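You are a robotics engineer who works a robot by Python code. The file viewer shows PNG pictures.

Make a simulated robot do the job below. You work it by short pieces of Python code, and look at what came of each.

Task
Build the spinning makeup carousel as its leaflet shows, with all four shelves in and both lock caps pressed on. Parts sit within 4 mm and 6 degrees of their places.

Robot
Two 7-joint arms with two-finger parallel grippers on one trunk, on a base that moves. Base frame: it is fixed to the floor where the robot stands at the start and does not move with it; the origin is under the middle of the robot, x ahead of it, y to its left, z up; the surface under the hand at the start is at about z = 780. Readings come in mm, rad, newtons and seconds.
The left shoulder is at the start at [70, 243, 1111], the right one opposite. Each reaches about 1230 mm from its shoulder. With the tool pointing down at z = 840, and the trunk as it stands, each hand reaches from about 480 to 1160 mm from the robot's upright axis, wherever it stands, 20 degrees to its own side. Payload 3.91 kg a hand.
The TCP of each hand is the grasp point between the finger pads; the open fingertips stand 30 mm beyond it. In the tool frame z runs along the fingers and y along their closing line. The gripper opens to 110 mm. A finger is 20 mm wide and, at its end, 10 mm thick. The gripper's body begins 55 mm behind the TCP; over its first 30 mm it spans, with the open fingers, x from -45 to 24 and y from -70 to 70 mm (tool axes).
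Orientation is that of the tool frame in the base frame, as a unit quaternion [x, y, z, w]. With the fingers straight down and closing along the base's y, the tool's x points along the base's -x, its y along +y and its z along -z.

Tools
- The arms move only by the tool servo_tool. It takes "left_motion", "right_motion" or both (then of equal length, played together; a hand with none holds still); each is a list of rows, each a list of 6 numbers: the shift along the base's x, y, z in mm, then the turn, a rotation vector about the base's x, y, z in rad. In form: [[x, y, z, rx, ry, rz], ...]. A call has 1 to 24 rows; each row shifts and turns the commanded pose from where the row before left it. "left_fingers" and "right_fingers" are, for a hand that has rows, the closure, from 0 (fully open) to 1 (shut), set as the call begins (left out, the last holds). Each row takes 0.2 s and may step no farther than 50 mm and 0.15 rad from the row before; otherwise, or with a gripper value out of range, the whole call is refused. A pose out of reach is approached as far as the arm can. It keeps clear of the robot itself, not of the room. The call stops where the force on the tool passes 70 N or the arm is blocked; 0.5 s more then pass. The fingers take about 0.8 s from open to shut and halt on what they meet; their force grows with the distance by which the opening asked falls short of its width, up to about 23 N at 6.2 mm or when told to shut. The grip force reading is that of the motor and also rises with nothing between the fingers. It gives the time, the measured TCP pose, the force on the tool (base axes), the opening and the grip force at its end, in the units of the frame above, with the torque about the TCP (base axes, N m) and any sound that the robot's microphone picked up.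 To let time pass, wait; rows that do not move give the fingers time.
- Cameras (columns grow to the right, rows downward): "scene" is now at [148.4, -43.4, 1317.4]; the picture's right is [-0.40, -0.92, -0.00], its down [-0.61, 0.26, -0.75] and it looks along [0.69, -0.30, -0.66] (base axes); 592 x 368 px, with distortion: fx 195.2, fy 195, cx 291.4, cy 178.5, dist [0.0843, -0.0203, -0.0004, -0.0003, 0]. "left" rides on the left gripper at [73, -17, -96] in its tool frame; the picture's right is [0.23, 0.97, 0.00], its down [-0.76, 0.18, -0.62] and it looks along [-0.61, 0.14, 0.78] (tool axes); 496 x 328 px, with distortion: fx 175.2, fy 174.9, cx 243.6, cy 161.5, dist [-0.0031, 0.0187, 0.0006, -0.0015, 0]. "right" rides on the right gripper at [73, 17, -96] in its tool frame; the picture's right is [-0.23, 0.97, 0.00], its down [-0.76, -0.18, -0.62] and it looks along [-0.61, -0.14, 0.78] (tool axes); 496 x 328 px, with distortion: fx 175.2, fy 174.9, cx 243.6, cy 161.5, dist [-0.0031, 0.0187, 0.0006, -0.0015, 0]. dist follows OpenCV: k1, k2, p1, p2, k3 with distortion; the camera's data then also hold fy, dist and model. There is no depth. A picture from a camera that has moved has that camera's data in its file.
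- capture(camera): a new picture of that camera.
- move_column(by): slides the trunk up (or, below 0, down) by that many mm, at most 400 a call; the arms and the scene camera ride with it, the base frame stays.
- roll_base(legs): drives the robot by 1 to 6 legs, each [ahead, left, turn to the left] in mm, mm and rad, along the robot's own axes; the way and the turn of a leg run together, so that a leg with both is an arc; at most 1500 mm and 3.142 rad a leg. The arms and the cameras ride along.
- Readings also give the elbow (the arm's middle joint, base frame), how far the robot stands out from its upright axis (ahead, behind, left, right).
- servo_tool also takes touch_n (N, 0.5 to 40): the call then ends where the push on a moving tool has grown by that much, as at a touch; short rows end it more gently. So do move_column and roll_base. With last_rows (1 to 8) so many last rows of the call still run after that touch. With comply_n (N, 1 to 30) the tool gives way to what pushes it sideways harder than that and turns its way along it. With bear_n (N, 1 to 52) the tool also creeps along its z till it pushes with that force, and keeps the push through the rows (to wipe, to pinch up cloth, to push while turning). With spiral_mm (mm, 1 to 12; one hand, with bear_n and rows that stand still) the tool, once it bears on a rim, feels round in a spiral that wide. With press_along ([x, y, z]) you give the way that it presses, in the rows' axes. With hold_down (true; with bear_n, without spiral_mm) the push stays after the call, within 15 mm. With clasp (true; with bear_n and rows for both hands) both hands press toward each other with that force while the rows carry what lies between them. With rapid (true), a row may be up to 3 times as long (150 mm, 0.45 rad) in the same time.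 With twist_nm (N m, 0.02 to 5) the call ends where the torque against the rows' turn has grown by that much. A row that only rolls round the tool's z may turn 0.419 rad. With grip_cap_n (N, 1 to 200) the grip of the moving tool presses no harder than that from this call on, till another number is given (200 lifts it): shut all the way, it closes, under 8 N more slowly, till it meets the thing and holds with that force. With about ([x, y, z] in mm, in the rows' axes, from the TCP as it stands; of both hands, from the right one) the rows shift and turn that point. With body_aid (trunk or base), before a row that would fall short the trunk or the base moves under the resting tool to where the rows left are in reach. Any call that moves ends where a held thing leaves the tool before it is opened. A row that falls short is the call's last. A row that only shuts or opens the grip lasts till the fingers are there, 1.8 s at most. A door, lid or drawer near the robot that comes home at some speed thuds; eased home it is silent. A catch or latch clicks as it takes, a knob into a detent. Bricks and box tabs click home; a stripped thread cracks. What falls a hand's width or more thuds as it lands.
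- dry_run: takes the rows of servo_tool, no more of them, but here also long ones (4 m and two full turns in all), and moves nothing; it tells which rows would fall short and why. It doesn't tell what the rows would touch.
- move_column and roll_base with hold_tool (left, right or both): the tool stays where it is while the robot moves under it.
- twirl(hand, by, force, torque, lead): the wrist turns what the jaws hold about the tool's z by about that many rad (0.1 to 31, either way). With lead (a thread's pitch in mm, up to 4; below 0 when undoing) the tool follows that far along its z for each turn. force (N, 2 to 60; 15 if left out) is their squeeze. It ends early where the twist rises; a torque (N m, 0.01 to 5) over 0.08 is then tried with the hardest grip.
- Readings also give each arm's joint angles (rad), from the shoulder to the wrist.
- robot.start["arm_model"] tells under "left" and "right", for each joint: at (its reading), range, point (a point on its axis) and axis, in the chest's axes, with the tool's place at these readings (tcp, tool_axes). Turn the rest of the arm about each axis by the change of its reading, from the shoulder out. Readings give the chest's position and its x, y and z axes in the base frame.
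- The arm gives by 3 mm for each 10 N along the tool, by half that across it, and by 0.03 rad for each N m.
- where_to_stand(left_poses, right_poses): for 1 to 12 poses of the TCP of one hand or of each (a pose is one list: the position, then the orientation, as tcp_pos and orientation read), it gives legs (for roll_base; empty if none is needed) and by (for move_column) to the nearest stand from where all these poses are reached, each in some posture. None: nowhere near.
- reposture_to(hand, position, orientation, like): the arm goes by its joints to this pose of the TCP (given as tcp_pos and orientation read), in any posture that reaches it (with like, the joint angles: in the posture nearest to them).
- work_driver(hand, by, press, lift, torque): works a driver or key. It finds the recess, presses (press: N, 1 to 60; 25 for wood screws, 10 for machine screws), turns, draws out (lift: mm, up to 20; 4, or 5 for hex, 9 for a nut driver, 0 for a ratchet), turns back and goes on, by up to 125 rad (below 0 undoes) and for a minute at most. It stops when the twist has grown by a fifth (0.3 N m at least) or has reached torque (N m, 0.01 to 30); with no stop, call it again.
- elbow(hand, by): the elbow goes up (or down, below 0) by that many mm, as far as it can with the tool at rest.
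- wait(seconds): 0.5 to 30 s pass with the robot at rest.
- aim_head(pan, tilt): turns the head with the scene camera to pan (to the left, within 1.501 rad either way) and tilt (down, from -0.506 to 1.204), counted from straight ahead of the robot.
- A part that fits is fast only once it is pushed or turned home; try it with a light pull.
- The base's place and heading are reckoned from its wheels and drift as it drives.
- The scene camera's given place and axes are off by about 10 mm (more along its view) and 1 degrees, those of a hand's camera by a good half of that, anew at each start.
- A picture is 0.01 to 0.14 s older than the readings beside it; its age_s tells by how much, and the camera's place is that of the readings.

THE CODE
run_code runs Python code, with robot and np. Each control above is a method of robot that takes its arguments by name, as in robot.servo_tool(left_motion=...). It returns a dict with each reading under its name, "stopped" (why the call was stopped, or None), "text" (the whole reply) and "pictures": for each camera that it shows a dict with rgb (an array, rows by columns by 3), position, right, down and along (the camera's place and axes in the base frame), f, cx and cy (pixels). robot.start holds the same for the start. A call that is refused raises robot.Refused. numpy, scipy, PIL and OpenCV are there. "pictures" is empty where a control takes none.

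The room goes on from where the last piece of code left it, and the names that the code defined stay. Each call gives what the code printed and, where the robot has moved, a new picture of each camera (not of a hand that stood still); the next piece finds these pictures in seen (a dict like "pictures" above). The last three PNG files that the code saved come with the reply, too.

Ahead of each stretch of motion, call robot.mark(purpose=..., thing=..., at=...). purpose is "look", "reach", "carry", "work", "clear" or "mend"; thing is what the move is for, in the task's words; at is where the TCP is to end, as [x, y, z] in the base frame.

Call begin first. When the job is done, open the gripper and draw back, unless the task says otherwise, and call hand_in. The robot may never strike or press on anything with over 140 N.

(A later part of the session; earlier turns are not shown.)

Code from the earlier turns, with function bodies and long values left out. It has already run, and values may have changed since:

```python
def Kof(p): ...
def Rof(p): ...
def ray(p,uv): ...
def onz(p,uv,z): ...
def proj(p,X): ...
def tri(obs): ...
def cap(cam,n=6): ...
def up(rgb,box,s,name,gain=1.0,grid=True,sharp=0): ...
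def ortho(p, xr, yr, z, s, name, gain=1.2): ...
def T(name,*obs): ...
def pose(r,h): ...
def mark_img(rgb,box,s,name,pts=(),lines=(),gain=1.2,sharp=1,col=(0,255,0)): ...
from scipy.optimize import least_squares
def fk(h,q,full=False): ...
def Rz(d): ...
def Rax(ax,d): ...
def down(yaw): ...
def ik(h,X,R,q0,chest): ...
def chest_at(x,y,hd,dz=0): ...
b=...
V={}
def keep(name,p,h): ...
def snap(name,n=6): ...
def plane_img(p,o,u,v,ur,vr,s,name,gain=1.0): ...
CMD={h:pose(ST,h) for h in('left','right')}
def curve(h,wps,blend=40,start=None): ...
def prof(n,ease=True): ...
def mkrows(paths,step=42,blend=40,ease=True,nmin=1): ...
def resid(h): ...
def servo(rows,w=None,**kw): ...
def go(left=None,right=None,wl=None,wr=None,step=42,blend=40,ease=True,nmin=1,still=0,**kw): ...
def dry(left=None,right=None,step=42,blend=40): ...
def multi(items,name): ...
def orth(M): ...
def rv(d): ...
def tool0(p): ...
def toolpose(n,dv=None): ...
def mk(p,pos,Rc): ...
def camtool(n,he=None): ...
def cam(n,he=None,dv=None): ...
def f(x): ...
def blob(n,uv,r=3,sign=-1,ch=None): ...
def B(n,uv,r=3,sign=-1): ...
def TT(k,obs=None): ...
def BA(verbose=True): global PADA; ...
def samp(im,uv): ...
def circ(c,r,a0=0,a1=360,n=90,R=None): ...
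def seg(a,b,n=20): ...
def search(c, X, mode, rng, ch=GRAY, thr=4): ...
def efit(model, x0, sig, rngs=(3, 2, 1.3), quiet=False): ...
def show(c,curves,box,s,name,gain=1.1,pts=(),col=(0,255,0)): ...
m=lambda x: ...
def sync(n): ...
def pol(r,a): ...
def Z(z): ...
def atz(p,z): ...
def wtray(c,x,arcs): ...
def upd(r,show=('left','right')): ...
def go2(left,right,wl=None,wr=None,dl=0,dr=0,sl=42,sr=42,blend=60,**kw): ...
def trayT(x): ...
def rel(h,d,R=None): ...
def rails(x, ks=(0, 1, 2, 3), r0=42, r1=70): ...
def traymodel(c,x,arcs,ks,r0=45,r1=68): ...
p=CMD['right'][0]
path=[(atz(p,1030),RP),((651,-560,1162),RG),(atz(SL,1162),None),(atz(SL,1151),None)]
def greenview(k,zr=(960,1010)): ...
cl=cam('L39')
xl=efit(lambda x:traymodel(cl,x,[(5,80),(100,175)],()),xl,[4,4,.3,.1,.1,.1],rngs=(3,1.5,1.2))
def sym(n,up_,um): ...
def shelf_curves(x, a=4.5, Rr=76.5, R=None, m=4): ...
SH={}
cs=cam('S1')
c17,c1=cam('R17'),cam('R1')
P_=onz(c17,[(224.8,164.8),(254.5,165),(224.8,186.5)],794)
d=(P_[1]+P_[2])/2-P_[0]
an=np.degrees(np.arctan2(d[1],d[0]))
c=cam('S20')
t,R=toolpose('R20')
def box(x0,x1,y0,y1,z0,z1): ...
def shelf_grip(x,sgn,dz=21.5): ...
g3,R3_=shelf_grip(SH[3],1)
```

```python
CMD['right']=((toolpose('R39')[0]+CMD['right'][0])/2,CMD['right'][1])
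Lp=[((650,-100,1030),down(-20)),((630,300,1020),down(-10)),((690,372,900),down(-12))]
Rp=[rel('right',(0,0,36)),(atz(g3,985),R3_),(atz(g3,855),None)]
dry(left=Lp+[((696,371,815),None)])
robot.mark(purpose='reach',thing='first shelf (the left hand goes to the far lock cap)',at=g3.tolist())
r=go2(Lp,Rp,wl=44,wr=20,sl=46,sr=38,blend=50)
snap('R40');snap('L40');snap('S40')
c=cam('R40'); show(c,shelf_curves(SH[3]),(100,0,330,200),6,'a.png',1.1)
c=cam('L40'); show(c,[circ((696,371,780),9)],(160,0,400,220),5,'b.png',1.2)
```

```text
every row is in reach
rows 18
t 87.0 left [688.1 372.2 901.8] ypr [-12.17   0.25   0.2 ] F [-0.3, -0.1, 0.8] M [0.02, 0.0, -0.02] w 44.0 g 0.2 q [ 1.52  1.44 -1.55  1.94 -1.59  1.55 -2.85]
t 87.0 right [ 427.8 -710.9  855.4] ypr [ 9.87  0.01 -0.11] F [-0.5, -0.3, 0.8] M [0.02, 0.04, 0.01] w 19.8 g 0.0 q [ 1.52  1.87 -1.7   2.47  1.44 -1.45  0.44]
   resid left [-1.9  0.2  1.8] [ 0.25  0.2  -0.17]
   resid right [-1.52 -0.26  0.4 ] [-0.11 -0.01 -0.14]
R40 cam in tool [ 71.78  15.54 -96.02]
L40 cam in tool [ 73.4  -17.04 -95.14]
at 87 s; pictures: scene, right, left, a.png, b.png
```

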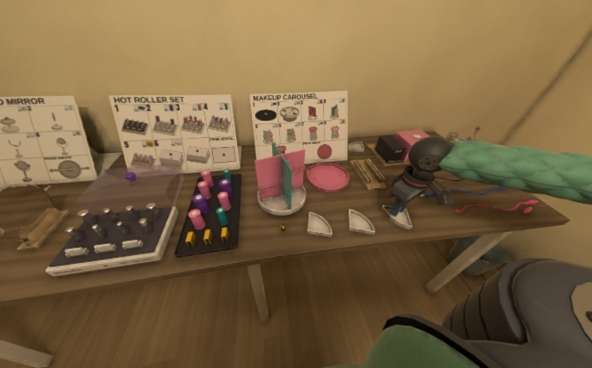

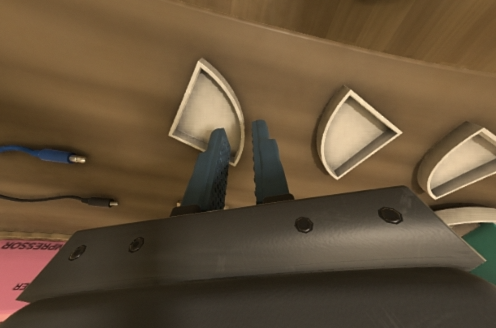

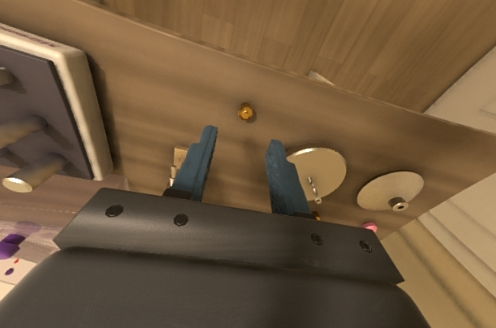

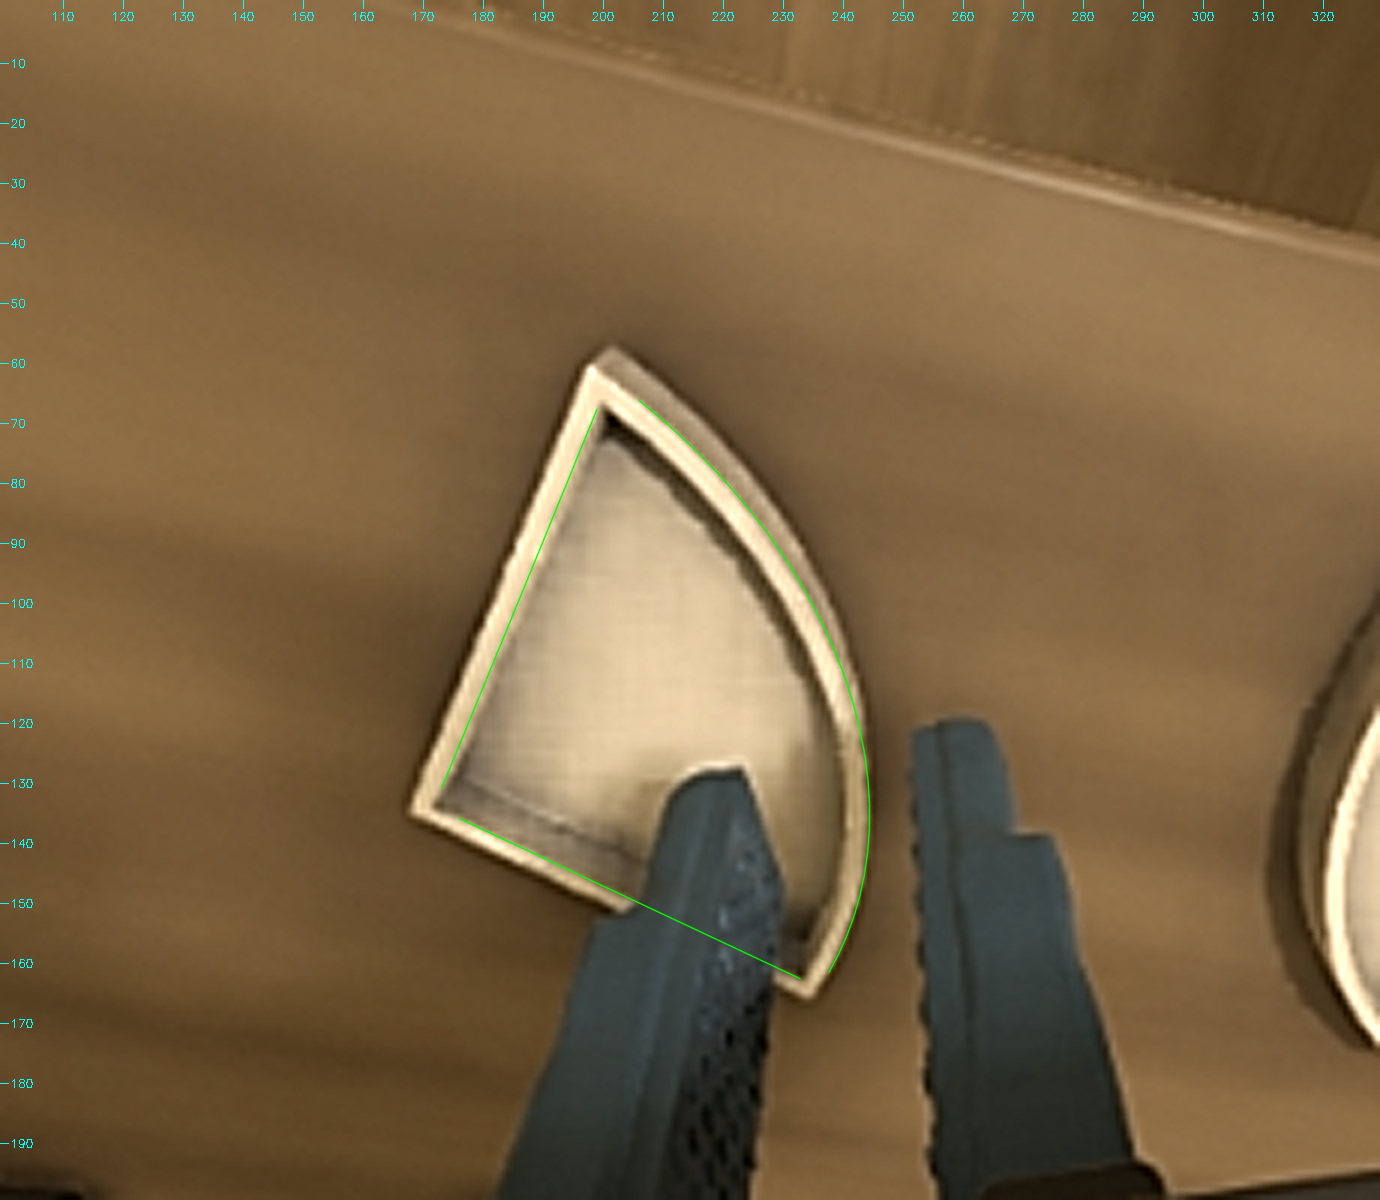

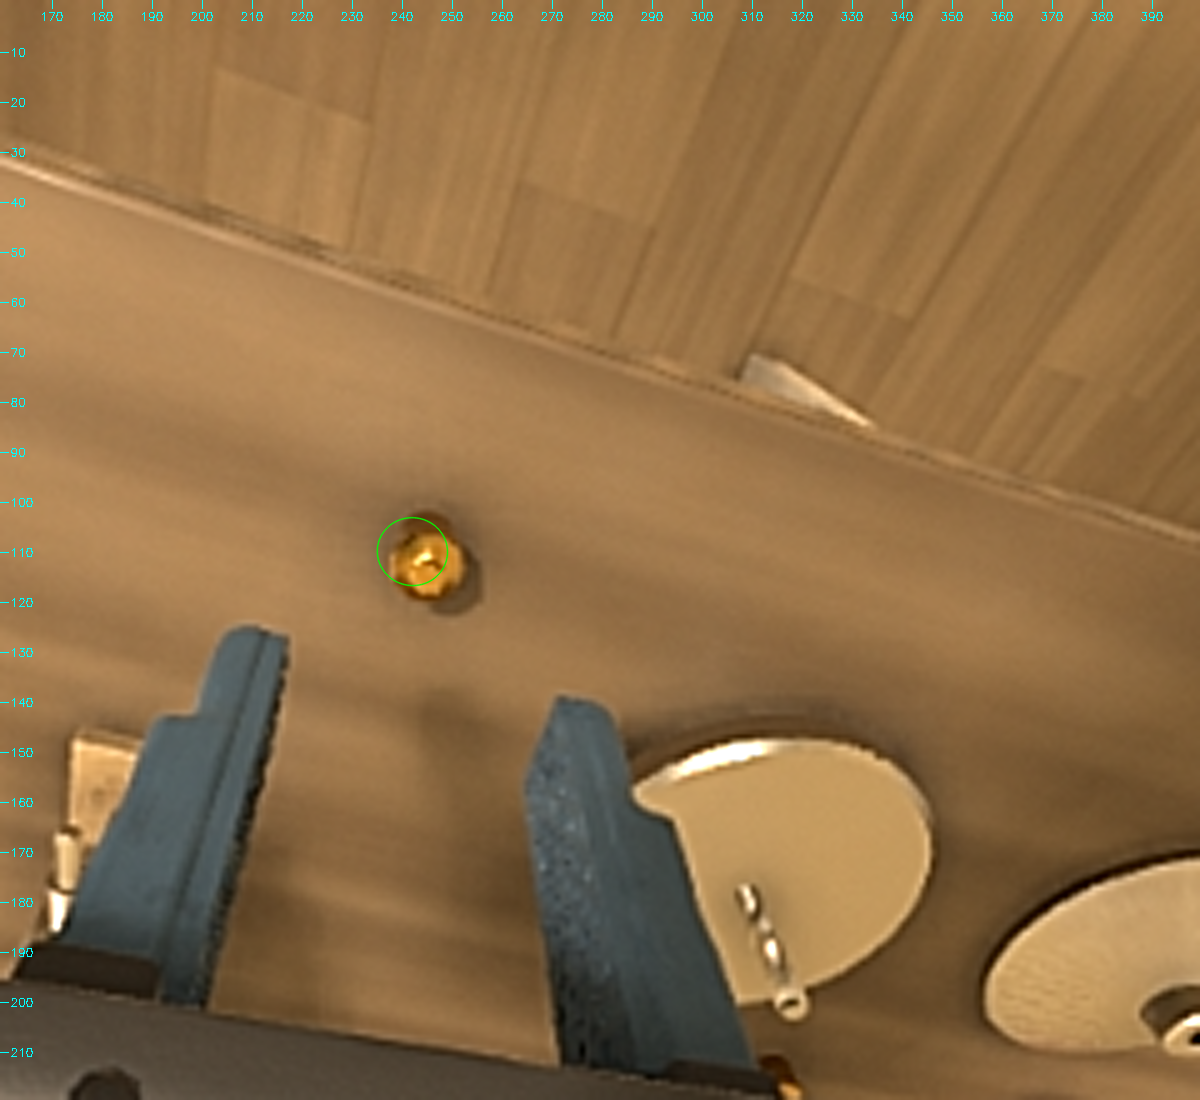

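```python
c=cam('R40')
def m3(x):
    out=[]
    for k,i in((3,0),(2,3)):
        cs_=shelf_curves([x[i],x[i+1],x[6],x[i+2]],4.5,x[7],m=6)
        if k==3: cs_[0]=cs_[0][:6]
        out+=[(c,X,'r') for X in cs_]
    return out
x=efit(m3,[443.5,-787.5,100,451,-553,-80,795,76.5],[5,5,5,5,5,5,.01,4],rngs=(3,2,1.3))
SH[3]=np.array([x[0],x[1],x[6],x[2]]); SH[2]=np.array([x[3],x[4],x[6],x[5]]); RS=x[7]
o=SH[3]; bot=[circ(atz(o,z),RS+1.5,o[3]-43,o[3]+43) for z in(780,)]; o=SH[2]; bot+=[circ(atz(o,780),RS+1.5,o[3]-43,o[3]+43)]
show(c,shelf_curves(SH[3],Rr=RS,m=0)+shelf_curves(SH[2],Rr=RS,m=0)+bot+shelf_curves(SH[3]-[0,0,12,0],6,RS-1.5)[:1]+shelf_curves(SH[2]-[0,0,12,0],6,RS-1.5)[:2],(160,50,410,190),7,'a.png',1.1)
TT('knob',[('L12',(316.2,48.3)),('L15',(424.5,78.8)),('L16',(440.3,82.8)),('R26',(340,96.3))])
TT('cone',[('L12',(313.2,46.7)),('L15',(419,76.3)),('L16',(433.5,80.3)),('R26',(338.2,95))])
TT('base',[('L15',(403,73)),('L16',(413.5,76)),('R26',(334,92))])
multi([('L40',(228,95,262,129),20,1.4)],'b.png')
```

```text
fit [ 443.36 -788.72  100.19  450.56 -555.35  -80.79  795.     77.26] sd [0.18 0.12 0.17 0.16 0.09 0.15 0.01 0.11] n 101 of 102 mad 0.13
knob [ 534.84 -363.57  799.77] [[-0.5, -0.3], [1.1, 0.3], [0.7, -2.0], [-0.7, 0.7]]
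cone [ 534.91 -364.07  794.83] [[-0.4, -0.2], [0.6, 0.7], [0.4, -1.8], [-0.3, 0.5]]
base [ 535.63 -364.21  780.1 ] [[0.1, 0.4], [1.4, -1.4], [-0.6, 0.3]]
at 87 s; pictures: a.png, b.png
```

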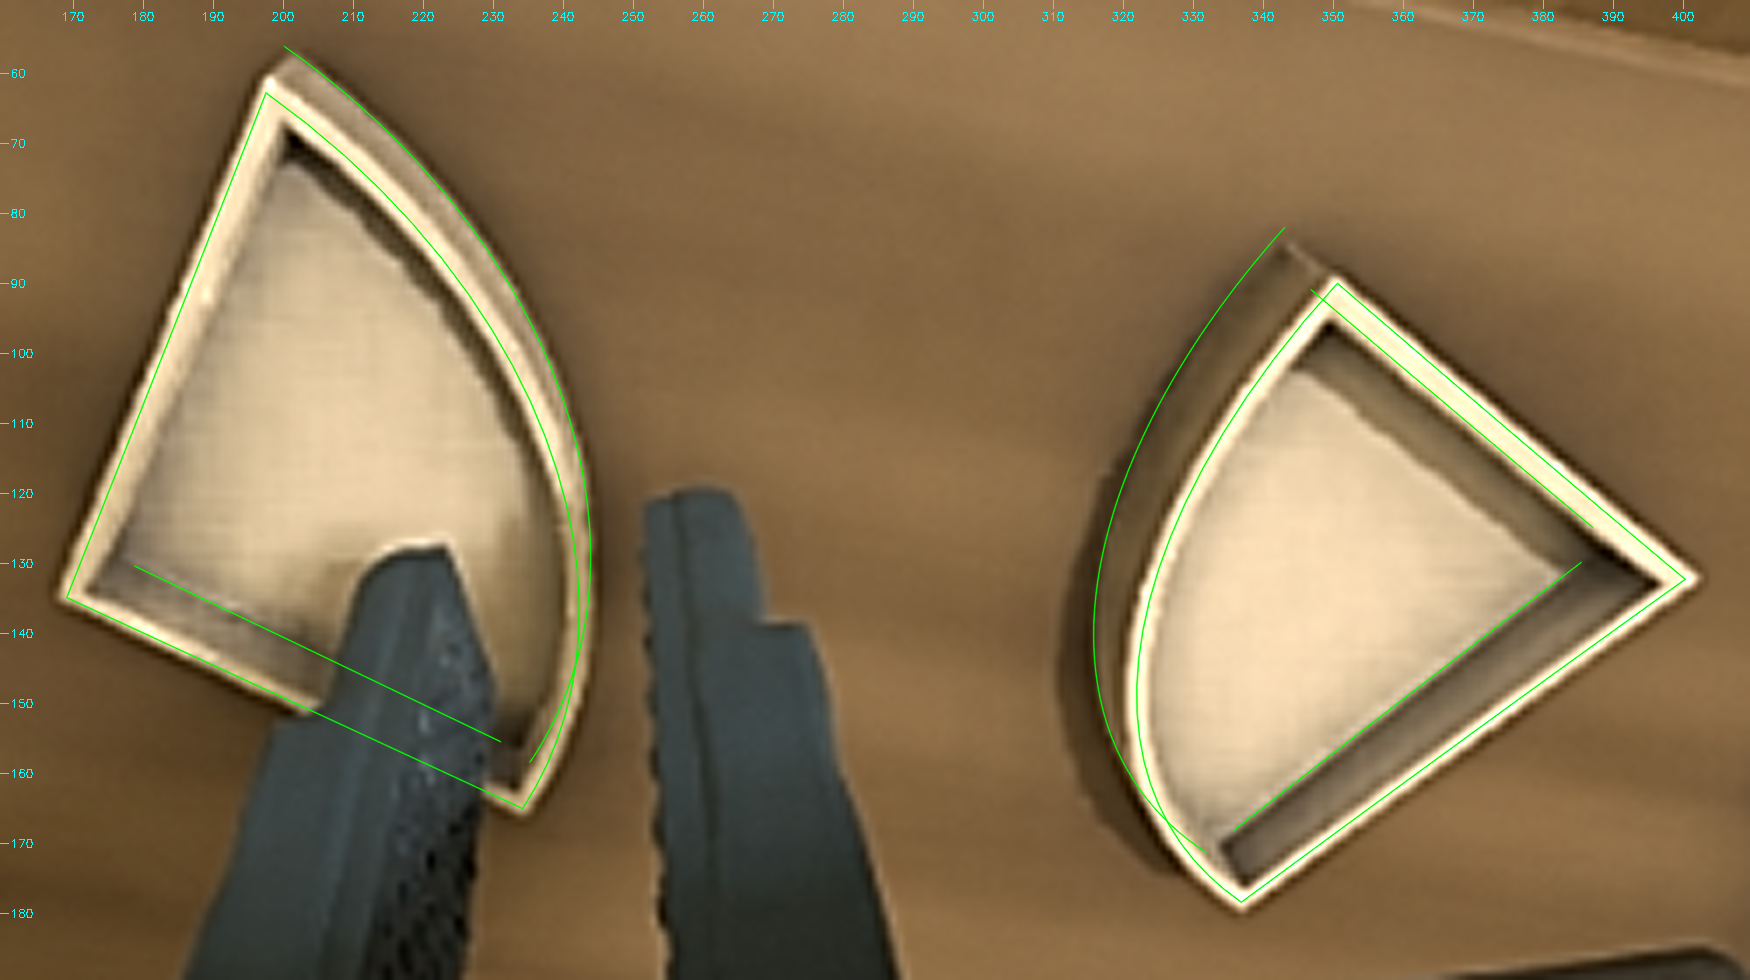

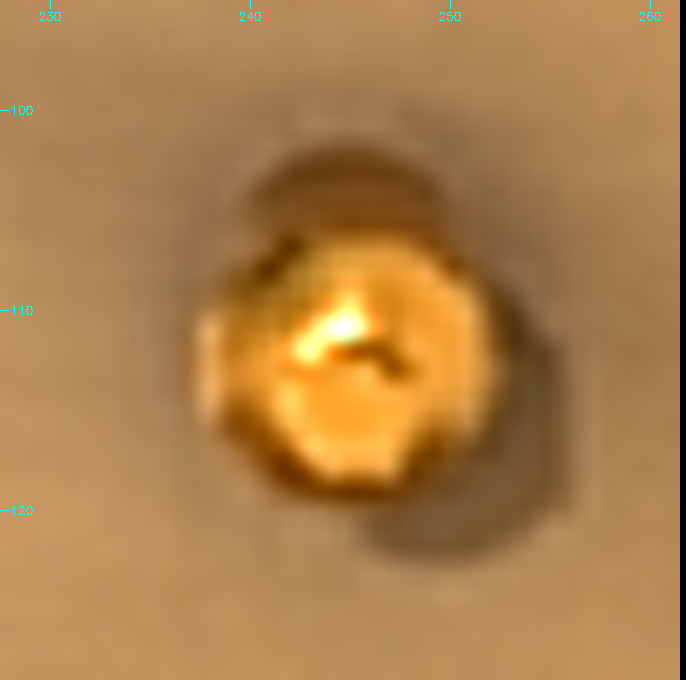

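```python
def shelf_grip(x,sgn,dz=22.3):
    return np.array(x[:3])+pol(RS-.3,x[3])+Z(dz),down(x[3]-90*sgn)
sync('R40');sync('L40')
g3,R3_=shelf_grip(SH[3],1)
cp=onz(cam('L40'),(245,112.6),795)[0]; print(cp)
r=go(left=[(atz(cp,870),down(-12)),(atz(cp,838),None)],right=[(g3+Z(20),R3_),(g3,None)],step=22,blend=10)
snap('L41');snap('R41')
r=servo({'right':[[0]*6]},{'right':0})
snap('R42')
c=cam('L41'); show(c,[circ(atz(cp,795),9),circ(atz(cp,780),8)],(210,100,280,165),12,'b.png',1.3)
up(V['R42']['rgb'],(110,30,290,210),6,'a.png',1.2,sharp=1)
```

```text
[693.18 374.79 795.  ]
t 88.5 left [695.1 375.2 836.4] ypr [-12.17  -0.23   0.02] F [-0.7, 0.7, 0.2] M [-0.01, 0.01, 0.0] w 44.0 g 0.2 q [ 1.44  1.42 -1.58  1.91 -1.64  1.44 -2.86]
t 88.5 right [ 430.1 -712.6  816. ] ypr [10.44 -0.01  0.11] F [-0.4, 0.0, 0.8] M [-0.01, -0.01, -0.02] w 19.8 g 0.2 q [ 1.47  1.84 -1.75  2.45  1.37 -1.37  0.44]
   resid left [ 1.92  0.41 -1.6 ] [-0.02 -0.23 -0.17]
   resid right [ 0.36  0.37 -1.3 ] [0.11 0.01 0.25]
L41 cam in tool [ 73.91 -18.34 -96.3 ]
R41 cam in tool [ 70.93  15.81 -96.78]
{'left_mean force': [-0.16, 0.17, -0.46], 'right_mean force': [0.21, 0.01, 0.17]}
t 89.0 right [ 430.  -712.1  816.1] ypr [10.44  0.1   0.12] F [-0.2, 1.0, -0.6] M [-0.03, -0.02, -0.01] w 1.8 g 22.5 q [ 1.47  1.84 -1.75  2.45  1.37 -1.37  0.44]
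   resid right [ 0.26  0.87 -1.2 ] [0.1  0.12 0.25]
R42 cam in tool [ 71.88  16.67 -95.43]
at 89 s; pictures: scene, right, left, b.png, a.png
```

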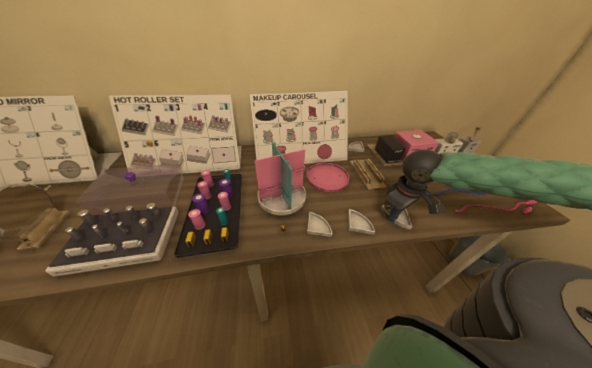

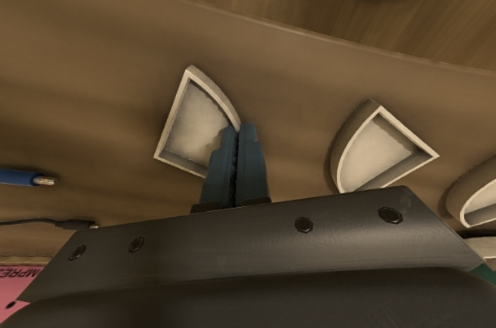

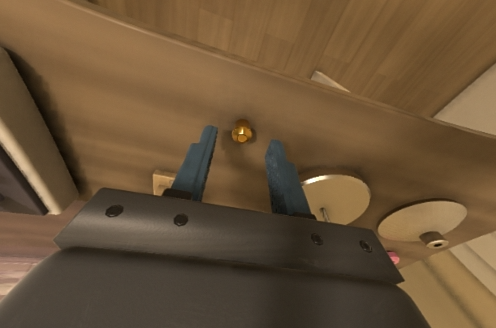

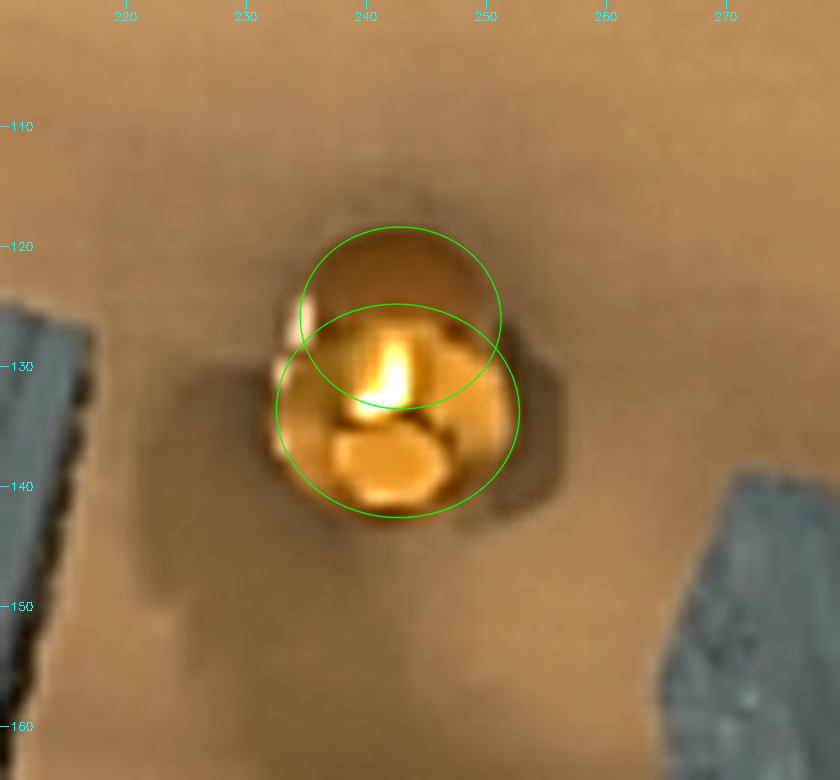

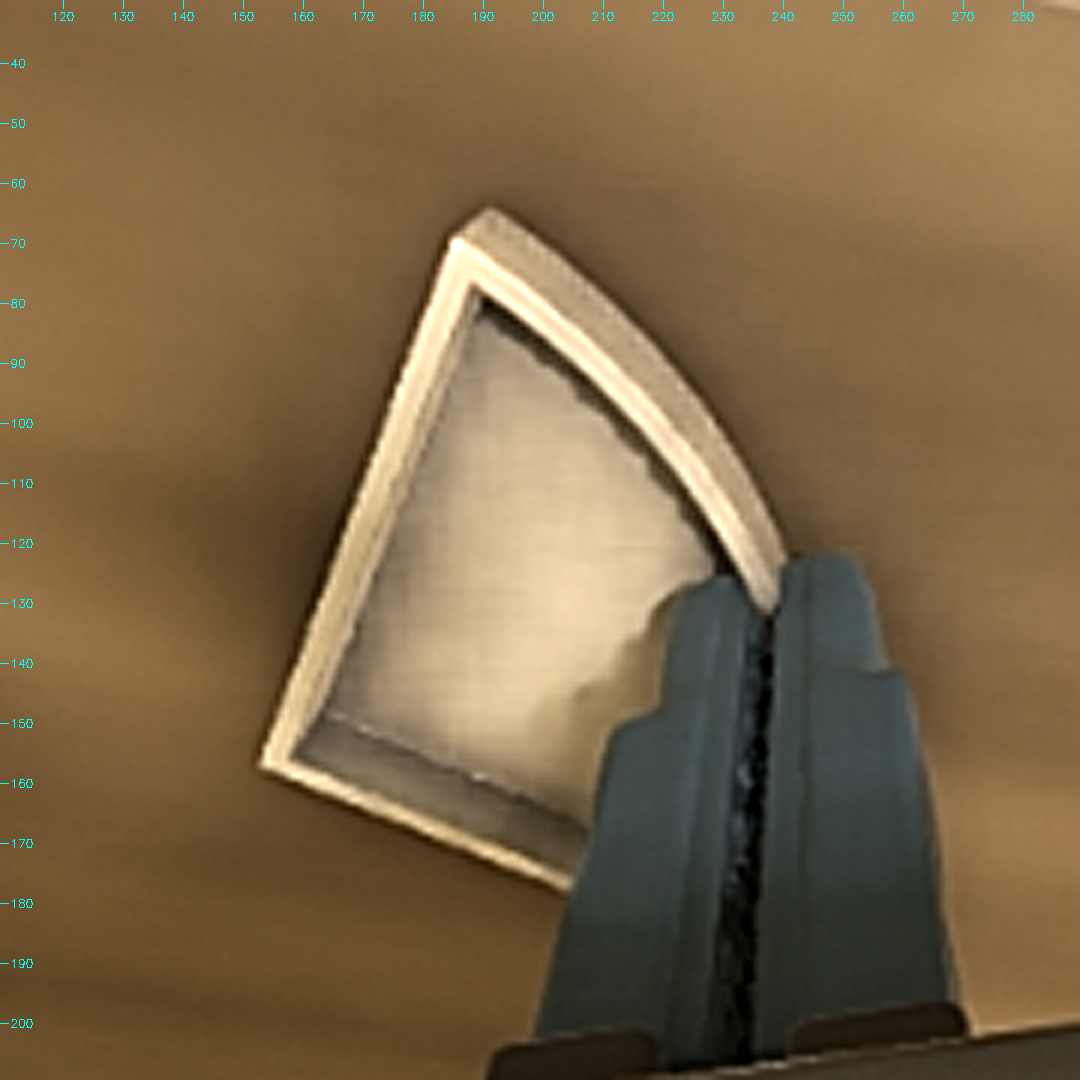

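```python
sync('L41'); cp=onz(cam('L41'),(242.4,134.3),795)[0]; print(cp)
robot.mark(purpose='reach',thing='far lock cap',at=atz(cp,817.5).tolist())
r=go(left=[(atz(cp,817.5),down(-12))],step=10)
r=servo({'left':[[0]*6]},{'left':0})
snap('L43')
CC=np.array([663.6,-409.8,0]); AC=-.4
def RSt(sgn): return np.array([[0,sgn,0],[sgn,0,0],[0,0,-1.]])
def fit_held(n,sgn,name=None):
    ct=camtool(n)
    def cv_(x):
        R=rv([x[3],x[4],x[5]])@RSt(sgn); o=np.array([x[0],x[1],x[2]])-R@np.array([RS,0,0]); return o,R
    def m(x):
        o,R=cv_(x); a,b,c=shelf_curves(o,4.5,RS,R,5)
        near,far=(a,b) if a[-1][0]>b[-1][0] else (b,a)
        return [(ct,near,'r'),(ct,far[:7],'r'),(ct,c[c[:,0]>12],'r')]
    x=efit(m,[0,sgn*.3,21.5,0,0,0],[2,.5,1,1,1,2],rngs=(3,2,1.3))
    if name: show(ct,shelf_curves(cv_(x)[0],4.5,RS,cv_(x)[1],0),(110,30,380,210),5,name,1.2)
    return cv_(x)
def boxpts(x0,x1,y0,y1,z0,z1,d=6):
    g=[np.linspace(a,b,max(2,int(abs(b-a)/d)+1)) for a,b in((x0,x1),(y0,y1),(z0,z1))]
    return np.array(np.meshgrid(*g)).reshape(3,-1).T
def gripper_pts(h,w=4):
    cy=18 if h=='right' else -17
    return {'body':boxpts(-22,22,-55,55,-54,-108),'bulge':boxpts(-45,-22,-22,22,-60,-108),'cam':boxpts(58,95,cy-16,cy+16,-90,-130),'fing':boxpts(-10,10,-w/2-12,w/2+12,32,-54),'wrist':boxpts(-45,45,-45,45,-108,-240,15)}
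def sdbox(P_,c,hs): q=np.abs(P_-c)-hs; return np.linalg.norm(np.maximum(q,0),axis=1)+np.minimum(q.max(1),0)
def dist_car(P_):
    Q=(P_-CC)@Rz(AC)
    return np.min([sdbox(Q,(0,0,886),(82.5,2,89.5)),sdbox(Q,(0,0,886),(2,82.5,89.5)),sdbox(np.abs(Q),(55,0,982),(3.5,3.5,7))],0)
def clearance(h,path,held=None,blend=40,w=4):
    at,L=curve(h,path,blend); G=gripper_pts(h,w)
    if held is not None: G['held']=held
    out={}
    for s in np.linspace(0,1,120):
        t,R=at(s)
        for k,P_ in G.items():
            d=dist_car(P_@R.T+t).min()
            if k not in out or d<out[k][0]: out[k]=(round(d,1),round(s,2))
    print({k:(float(a),float(b)) for k,(a,b) in out.items()})
def held_pts(o,R): 
    P_=np.vstack(shelf_curves(o,3.25,RS+1.25,R,0)); return np.vstack([P_,P_-15*R[:,2]])
def shelf_tool(held,quad,zl,tilt,du=0,dz=0,cc=None,ac=None):
    cc=CC if cc is None else cc; ac=AC if ac is None else ac
    Rq=Rz(quad+ac); Rs=Rq@Rax((0,1,0),tilt)
    piv=atz(cc,zl+dz)+Rq@np.array([57-.3+du,0,0]); o=piv+Rs@np.array([-57,0,15])
    R=Rs@held[1].T; return o-R@held[0],R
H3=fit_held('R42',1,'a.png')
p=CMD['right'][0]
a=shelf_tool(H3,135,855.5,6,25,150); b=shelf_tool(H3,135,855.5,6,18,40); c_=shelf_tool(H3,135,855.5,6,4,13)
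path=[(atz(p,880),None),((545,-520,1050),down(25)),a,b,c_]; print(a[0],b[0],c_[0])
clearance('right',path,held_pts(*H3)); clearance('right',path+[shelf_tool(H3,135,855.5,6)],held_pts(*H3))
Lp=[(atz(cp,900),None),((600,200,1010),down(-10))]
dry(left=Lp,right=path)
up(V['L43']['rgb'],(210,110,280,175),12,'b.png',1.4,sharp=1)
```

```text
[693.43 374.56 795.  ]
t 89.9 left [693.9 374.1 816.3] ypr [-12.17  -0.23   0.02] F [0.3, -0.1, -0.3] M [0.02, 0.01, 0.02] w 44.0 g 0.0 q [ 1.47  1.42 -1.65  1.91 -1.65  1.4  -2.85]
   resid left [ 0.47 -0.46 -1.2 ] [-0.02 -0.23 -0.17]
{'left_mean force': [-0.15, 0.2, 0.27], 'right_mean force': [-0.16, -0.2, 0.2]}
t 90.5 left [694.3 373.7 816.6] ypr [-12.17  -0.11   0.01] F [0.0, 0.6, 0.9] M [-0.03, 0.03, -0.01] w 16.7 g 23.1 q [ 1.47  1.41 -1.65  1.9  -1.65  1.4  -2.86]
   resid left [ 0.87 -0.86 -0.9 ] [-0.01 -0.11 -0.17]
L43 cam in tool [ 73.19 -16.42 -96.75]
Traceback (most recent call last):
  File "code62", line 47, in <module>
    H3=fit_held('R42',1,'a.png')
  File "code62", line 17, in fit_held
    x=efit(m,[0,sgn*.3,21.5,0,0,0],[2,.5,1,1,1,2],rngs=(3,2,1.3))
  File "code15", line 28, in efit
    s=least_squares(f,x,loss='soft_l1',f_scale=1.0,max_nfev=30); x=s.x
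  File "code15", line 27, in f
    def f(x): return np.r_[np.concatenate([(((proj(m[0],m[1])-e)*nr).sum(1))[ok]/.3 for m,(e,nr,ok) in zip(model(x),M)]),(x-x0)/sig]
                                              ~~~~~~~~~~~~~~~^~
ValueError: operands could not be broadcast together with shapes (10,2) (9,2)
at 91 s; pictures: scene, left
```

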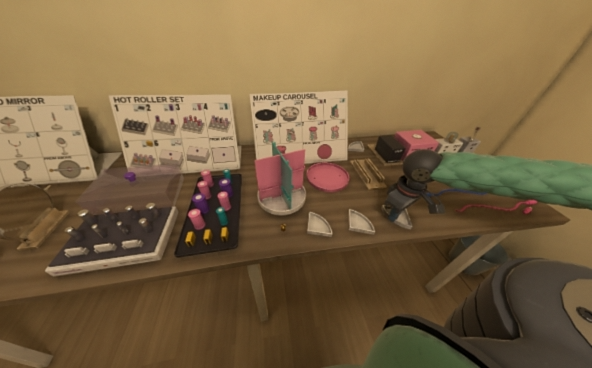

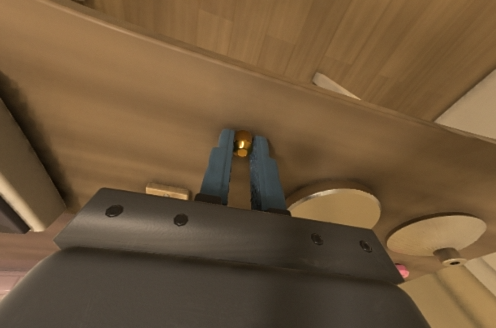

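```python
def fit_held(n,sgn,name=None):
    ct=camtool(n)
    def cv_(x):
        R=rv([x[3],x[4],x[5]])@RSt(sgn); o=np.array([x[0],x[1],x[2]])-R@np.array([RS,0,0]); return o,R
    def m(x):
        o,R=cv_(x); a,b,c=shelf_curves(o,4.5,RS,R,5)
        near,far,arc=(b,a,c[-9:]) if sgn>0 else (a,b,c[:9])
        return [(ct,near,'r'),(ct,far[:7],'r'),(ct,arc,'r')]
    x=efit(m,[0,sgn*.3,21.5,0,0,0],[2,.5,1,1,1,2],rngs=(3,2,1.3))
    if name: show(ct,shelf_curves(cv_(x)[0],4.5,RS,cv_(x)[1],0),(110,30,380,210),5,name,1.2)
    return cv_(x)
H3=fit_held('R42',1,'a.png')
p=CMD['right'][0]
a=shelf_tool(H3,135,855.5,6,25,150); b=shelf_tool(H3,135,855.5,6,18,40); c_=shelf_tool(H3,135,855.5,6,4,13)
path=[(atz(p,880),None),((545,-520,1050),down(25)),a,b,c_]; print(a[0],b[0],c_[0])
clearance('right',path,held_pts(*H3)); clearance('right',path+[shelf_tool(H3,135,855.5,6)],held_pts(*H3))
Lp=[(atz(cp,900),None),((600,200,1010),down(-10))]
dry(left=Lp,right=path)
up(V['L43']['rgb'],(210,110,280,175),12,'b.png',1.4,sharp=1)
```

```text
fit [ 0.21  0.15 21.82 -1.26  1.77 -0.1 ] sd [0.14 0.27 0.85 0.56 0.67 0.17] n 32 of 32 mad 0.02
[ 588.83 -334.63 1039.96] [ 593.74 -339.61  929.96] [ 603.57 -349.58  902.96]
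{'body': (7.2, 1.0), 'bulge': (18.0, 1.0), 'cam': (41.4, 1.0), 'fing': (27.0, 0.71), 'wrist': (28.2, 1.0), 'held': (3.9, 1.0)}
{'body': (4.4, 1.0), 'bulge': (15.1, 1.0), 'cam': (34.8, 1.0), 'fing': (26.9, 0.7), 'wrist': (15.1, 1.0), 'held': (1.0, 1.0)}
every row is in reach
at 91 s; pictures: scene, a.png, b.png
```

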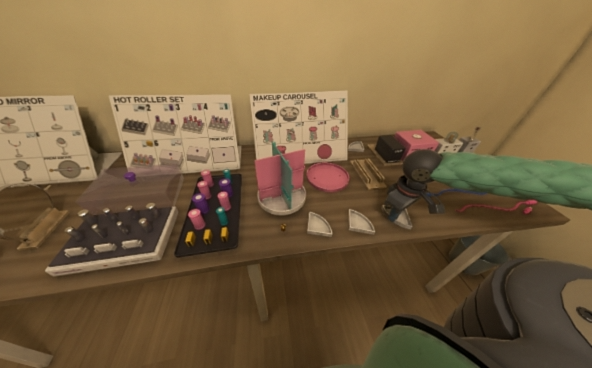

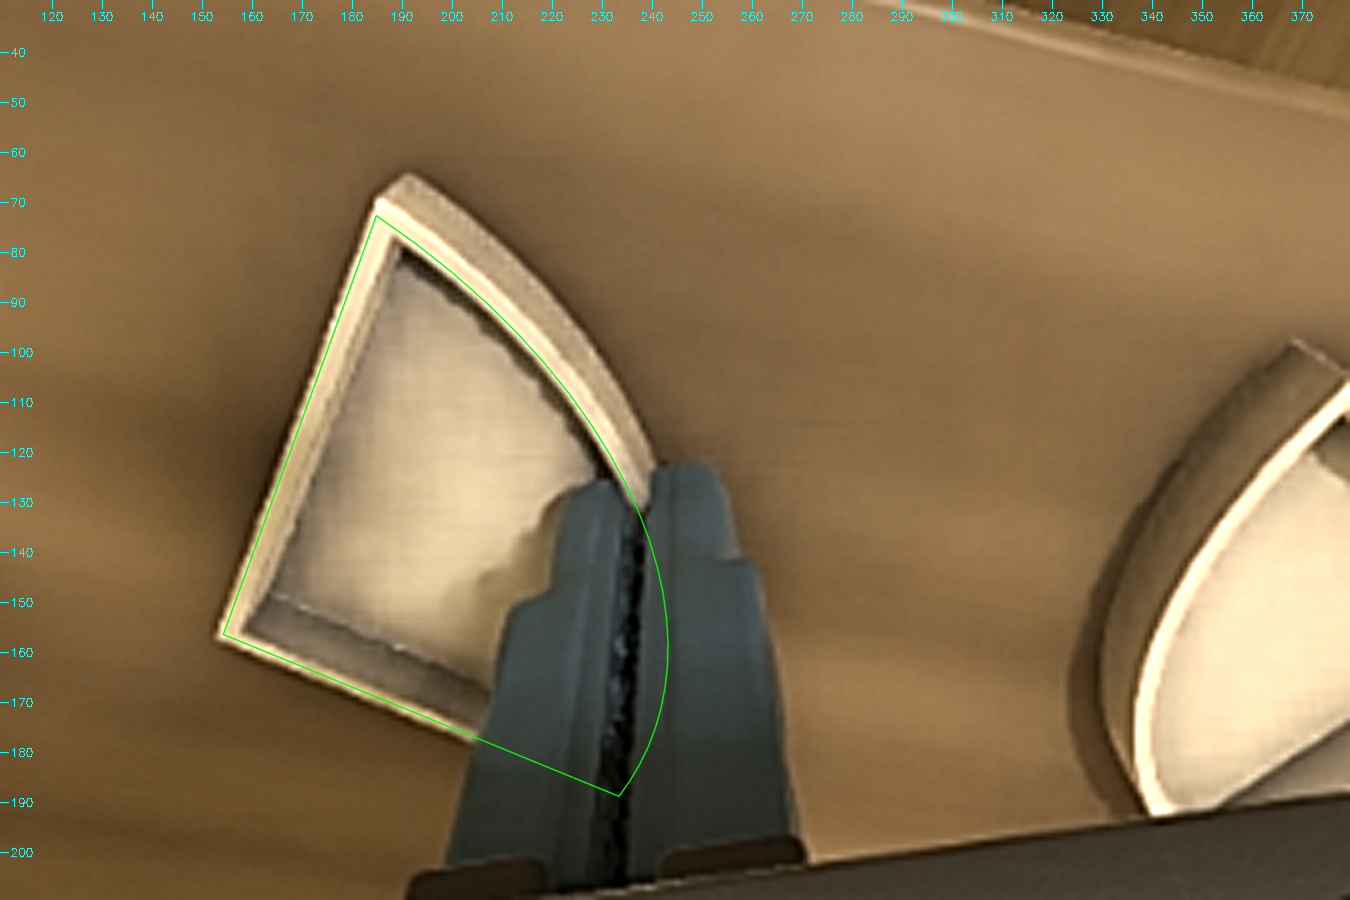

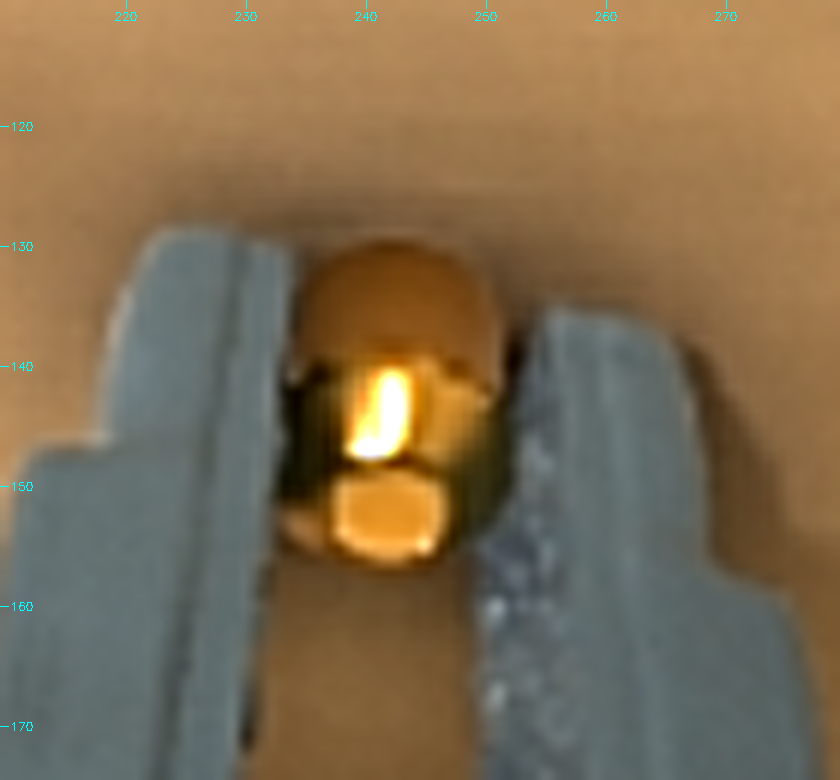

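```python
def fit_held(n,sgn,name=None,z=21.3):
    ct=camtool(n)
    def cv_(x):
        R=rv([x[3],x[4],x[5]])@RSt(sgn); o=np.array([x[0],x[1],x[2]])-R@np.array([RS,0,0]); return o,R
    def m(x):
        o,R=cv_(x); a,b,c=shelf_curves(o,4.5,RS,R,5); a2,b2,_=shelf_curves(o,3.25,RS,R,5)
        near,far,arc=(b2,a,c[-9:]) if sgn>0 else (a2,b,c[:9])
        return [(ct,near,'e'),(ct,far[:7],'r'),(ct,arc,'r')]
    x=efit(m,[0,sgn*.3,z,0,0,0],[2,.5,.5,.2,.2,2],rngs=(3,2,1.3))
    if name: show(ct,shelf_curves(cv_(x)[0],4.5,RS,cv_(x)[1],0),(110,30,380,210),5,name,1.2)
    return cv_(x)
H3=fit_held('R42',1)
a=shelf_tool(H3,135,855.5,6.5,25,150); b=shelf_tool(H3,135,855.5,6.5,18,40); c_=shelf_tool(H3,135,855.5,6.5,5,13)
path=[(atz(p,880),None),((545,-520,1050),down(25)),a,b,c_]
Lp=[(atz(cp,890),None),((640,290,1010),down(-12)),((717,-120,1010),down(-45))]
dry(left=Lp)
robot.mark(purpose='carry',thing='first low shelf (the left hand brings the far lock cap along)',at=shelf_tool(H3,135,855.5,6.5)[0].round().tolist())
r=go2(Lp,path,sl=40,sr=38,blend=40)
snap('R44');snap('L44');snap('S44')
def car_curves(cc,ac):
    R=Rz(ac); f=lambda P_:atz(cc,0)+np.array(P_,float)@R.T; out=[circ(atz(cc,809.5),86.1)]
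    for k in range(4):
        Rk=Rz(90*k); g=lambda P_:f(np.array(P_,float)@Rk.T)
        for s in(1,-1):
            out.append(g([(2,2*s,975),(82.4,2*s,975),(82.4,2*s,810)]))
            z=906 if (k%2==0)==(s>0) else 855.5
            out.append(g([(14,2*s,z),(14,9*s,z),(79.4,9*s,z),(79.4,9*s,z+5.5),(82.4,9*s,z+5.5),(82.4,2*s,z+5.5),(79.4,2*s,z+5.5),(79.4,9*s,z+5.5)]))
    return out
c=cam('R44'); show(c,car_curves(CC,AC),(0,0,330,230),5.5,'a.png',1.3)
c=cam('L44'); show(c,car_curves(CC,AC),(0,70,200,240),7,'b.png',1.3)
```

```text
fit [-0.73 -0.58 24.56 -0.15  0.16 -0.25] sd [0.14 0.18 0.48 0.27 0.27 0.15] n 32 of 32 mad 0.09
every row is in reach
rows 19
t 95.4 left [ 716.4 -120.5 1011.4] ypr [-44.67  -0.19   0.45] F [-0.2, -1.3, -0.6] M [0.03, -0.01, -0.04] w 16.1 g 23.5 q [ 1.67  0.67 -1.49  2.02 -1.46  1.67 -2.57]
t 95.4 right [ 603.2 -348.6  905.2] ypr [44.5  -0.08 -6.47] F [0.3, 0.6, -0.1] M [-0.03, 0.01, 0.04] w 1.8 g 23.4 q [ 1.59  0.87 -1.61  2.35  1.46 -1.62  0.71]
   resid left [-0.6 -0.5  1.4] [ 0.19 -0.45  0.33]
   resid right [ 1.22 -0.16 -0.24] [0.05 0.2  0.13]
R44 cam in tool [ 71.24  15.68 -95.88]
L44 cam in tool [ 72.13 -17.15 -95.17]
at 95 s; pictures: scene, right, left, a.png, b.png
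```

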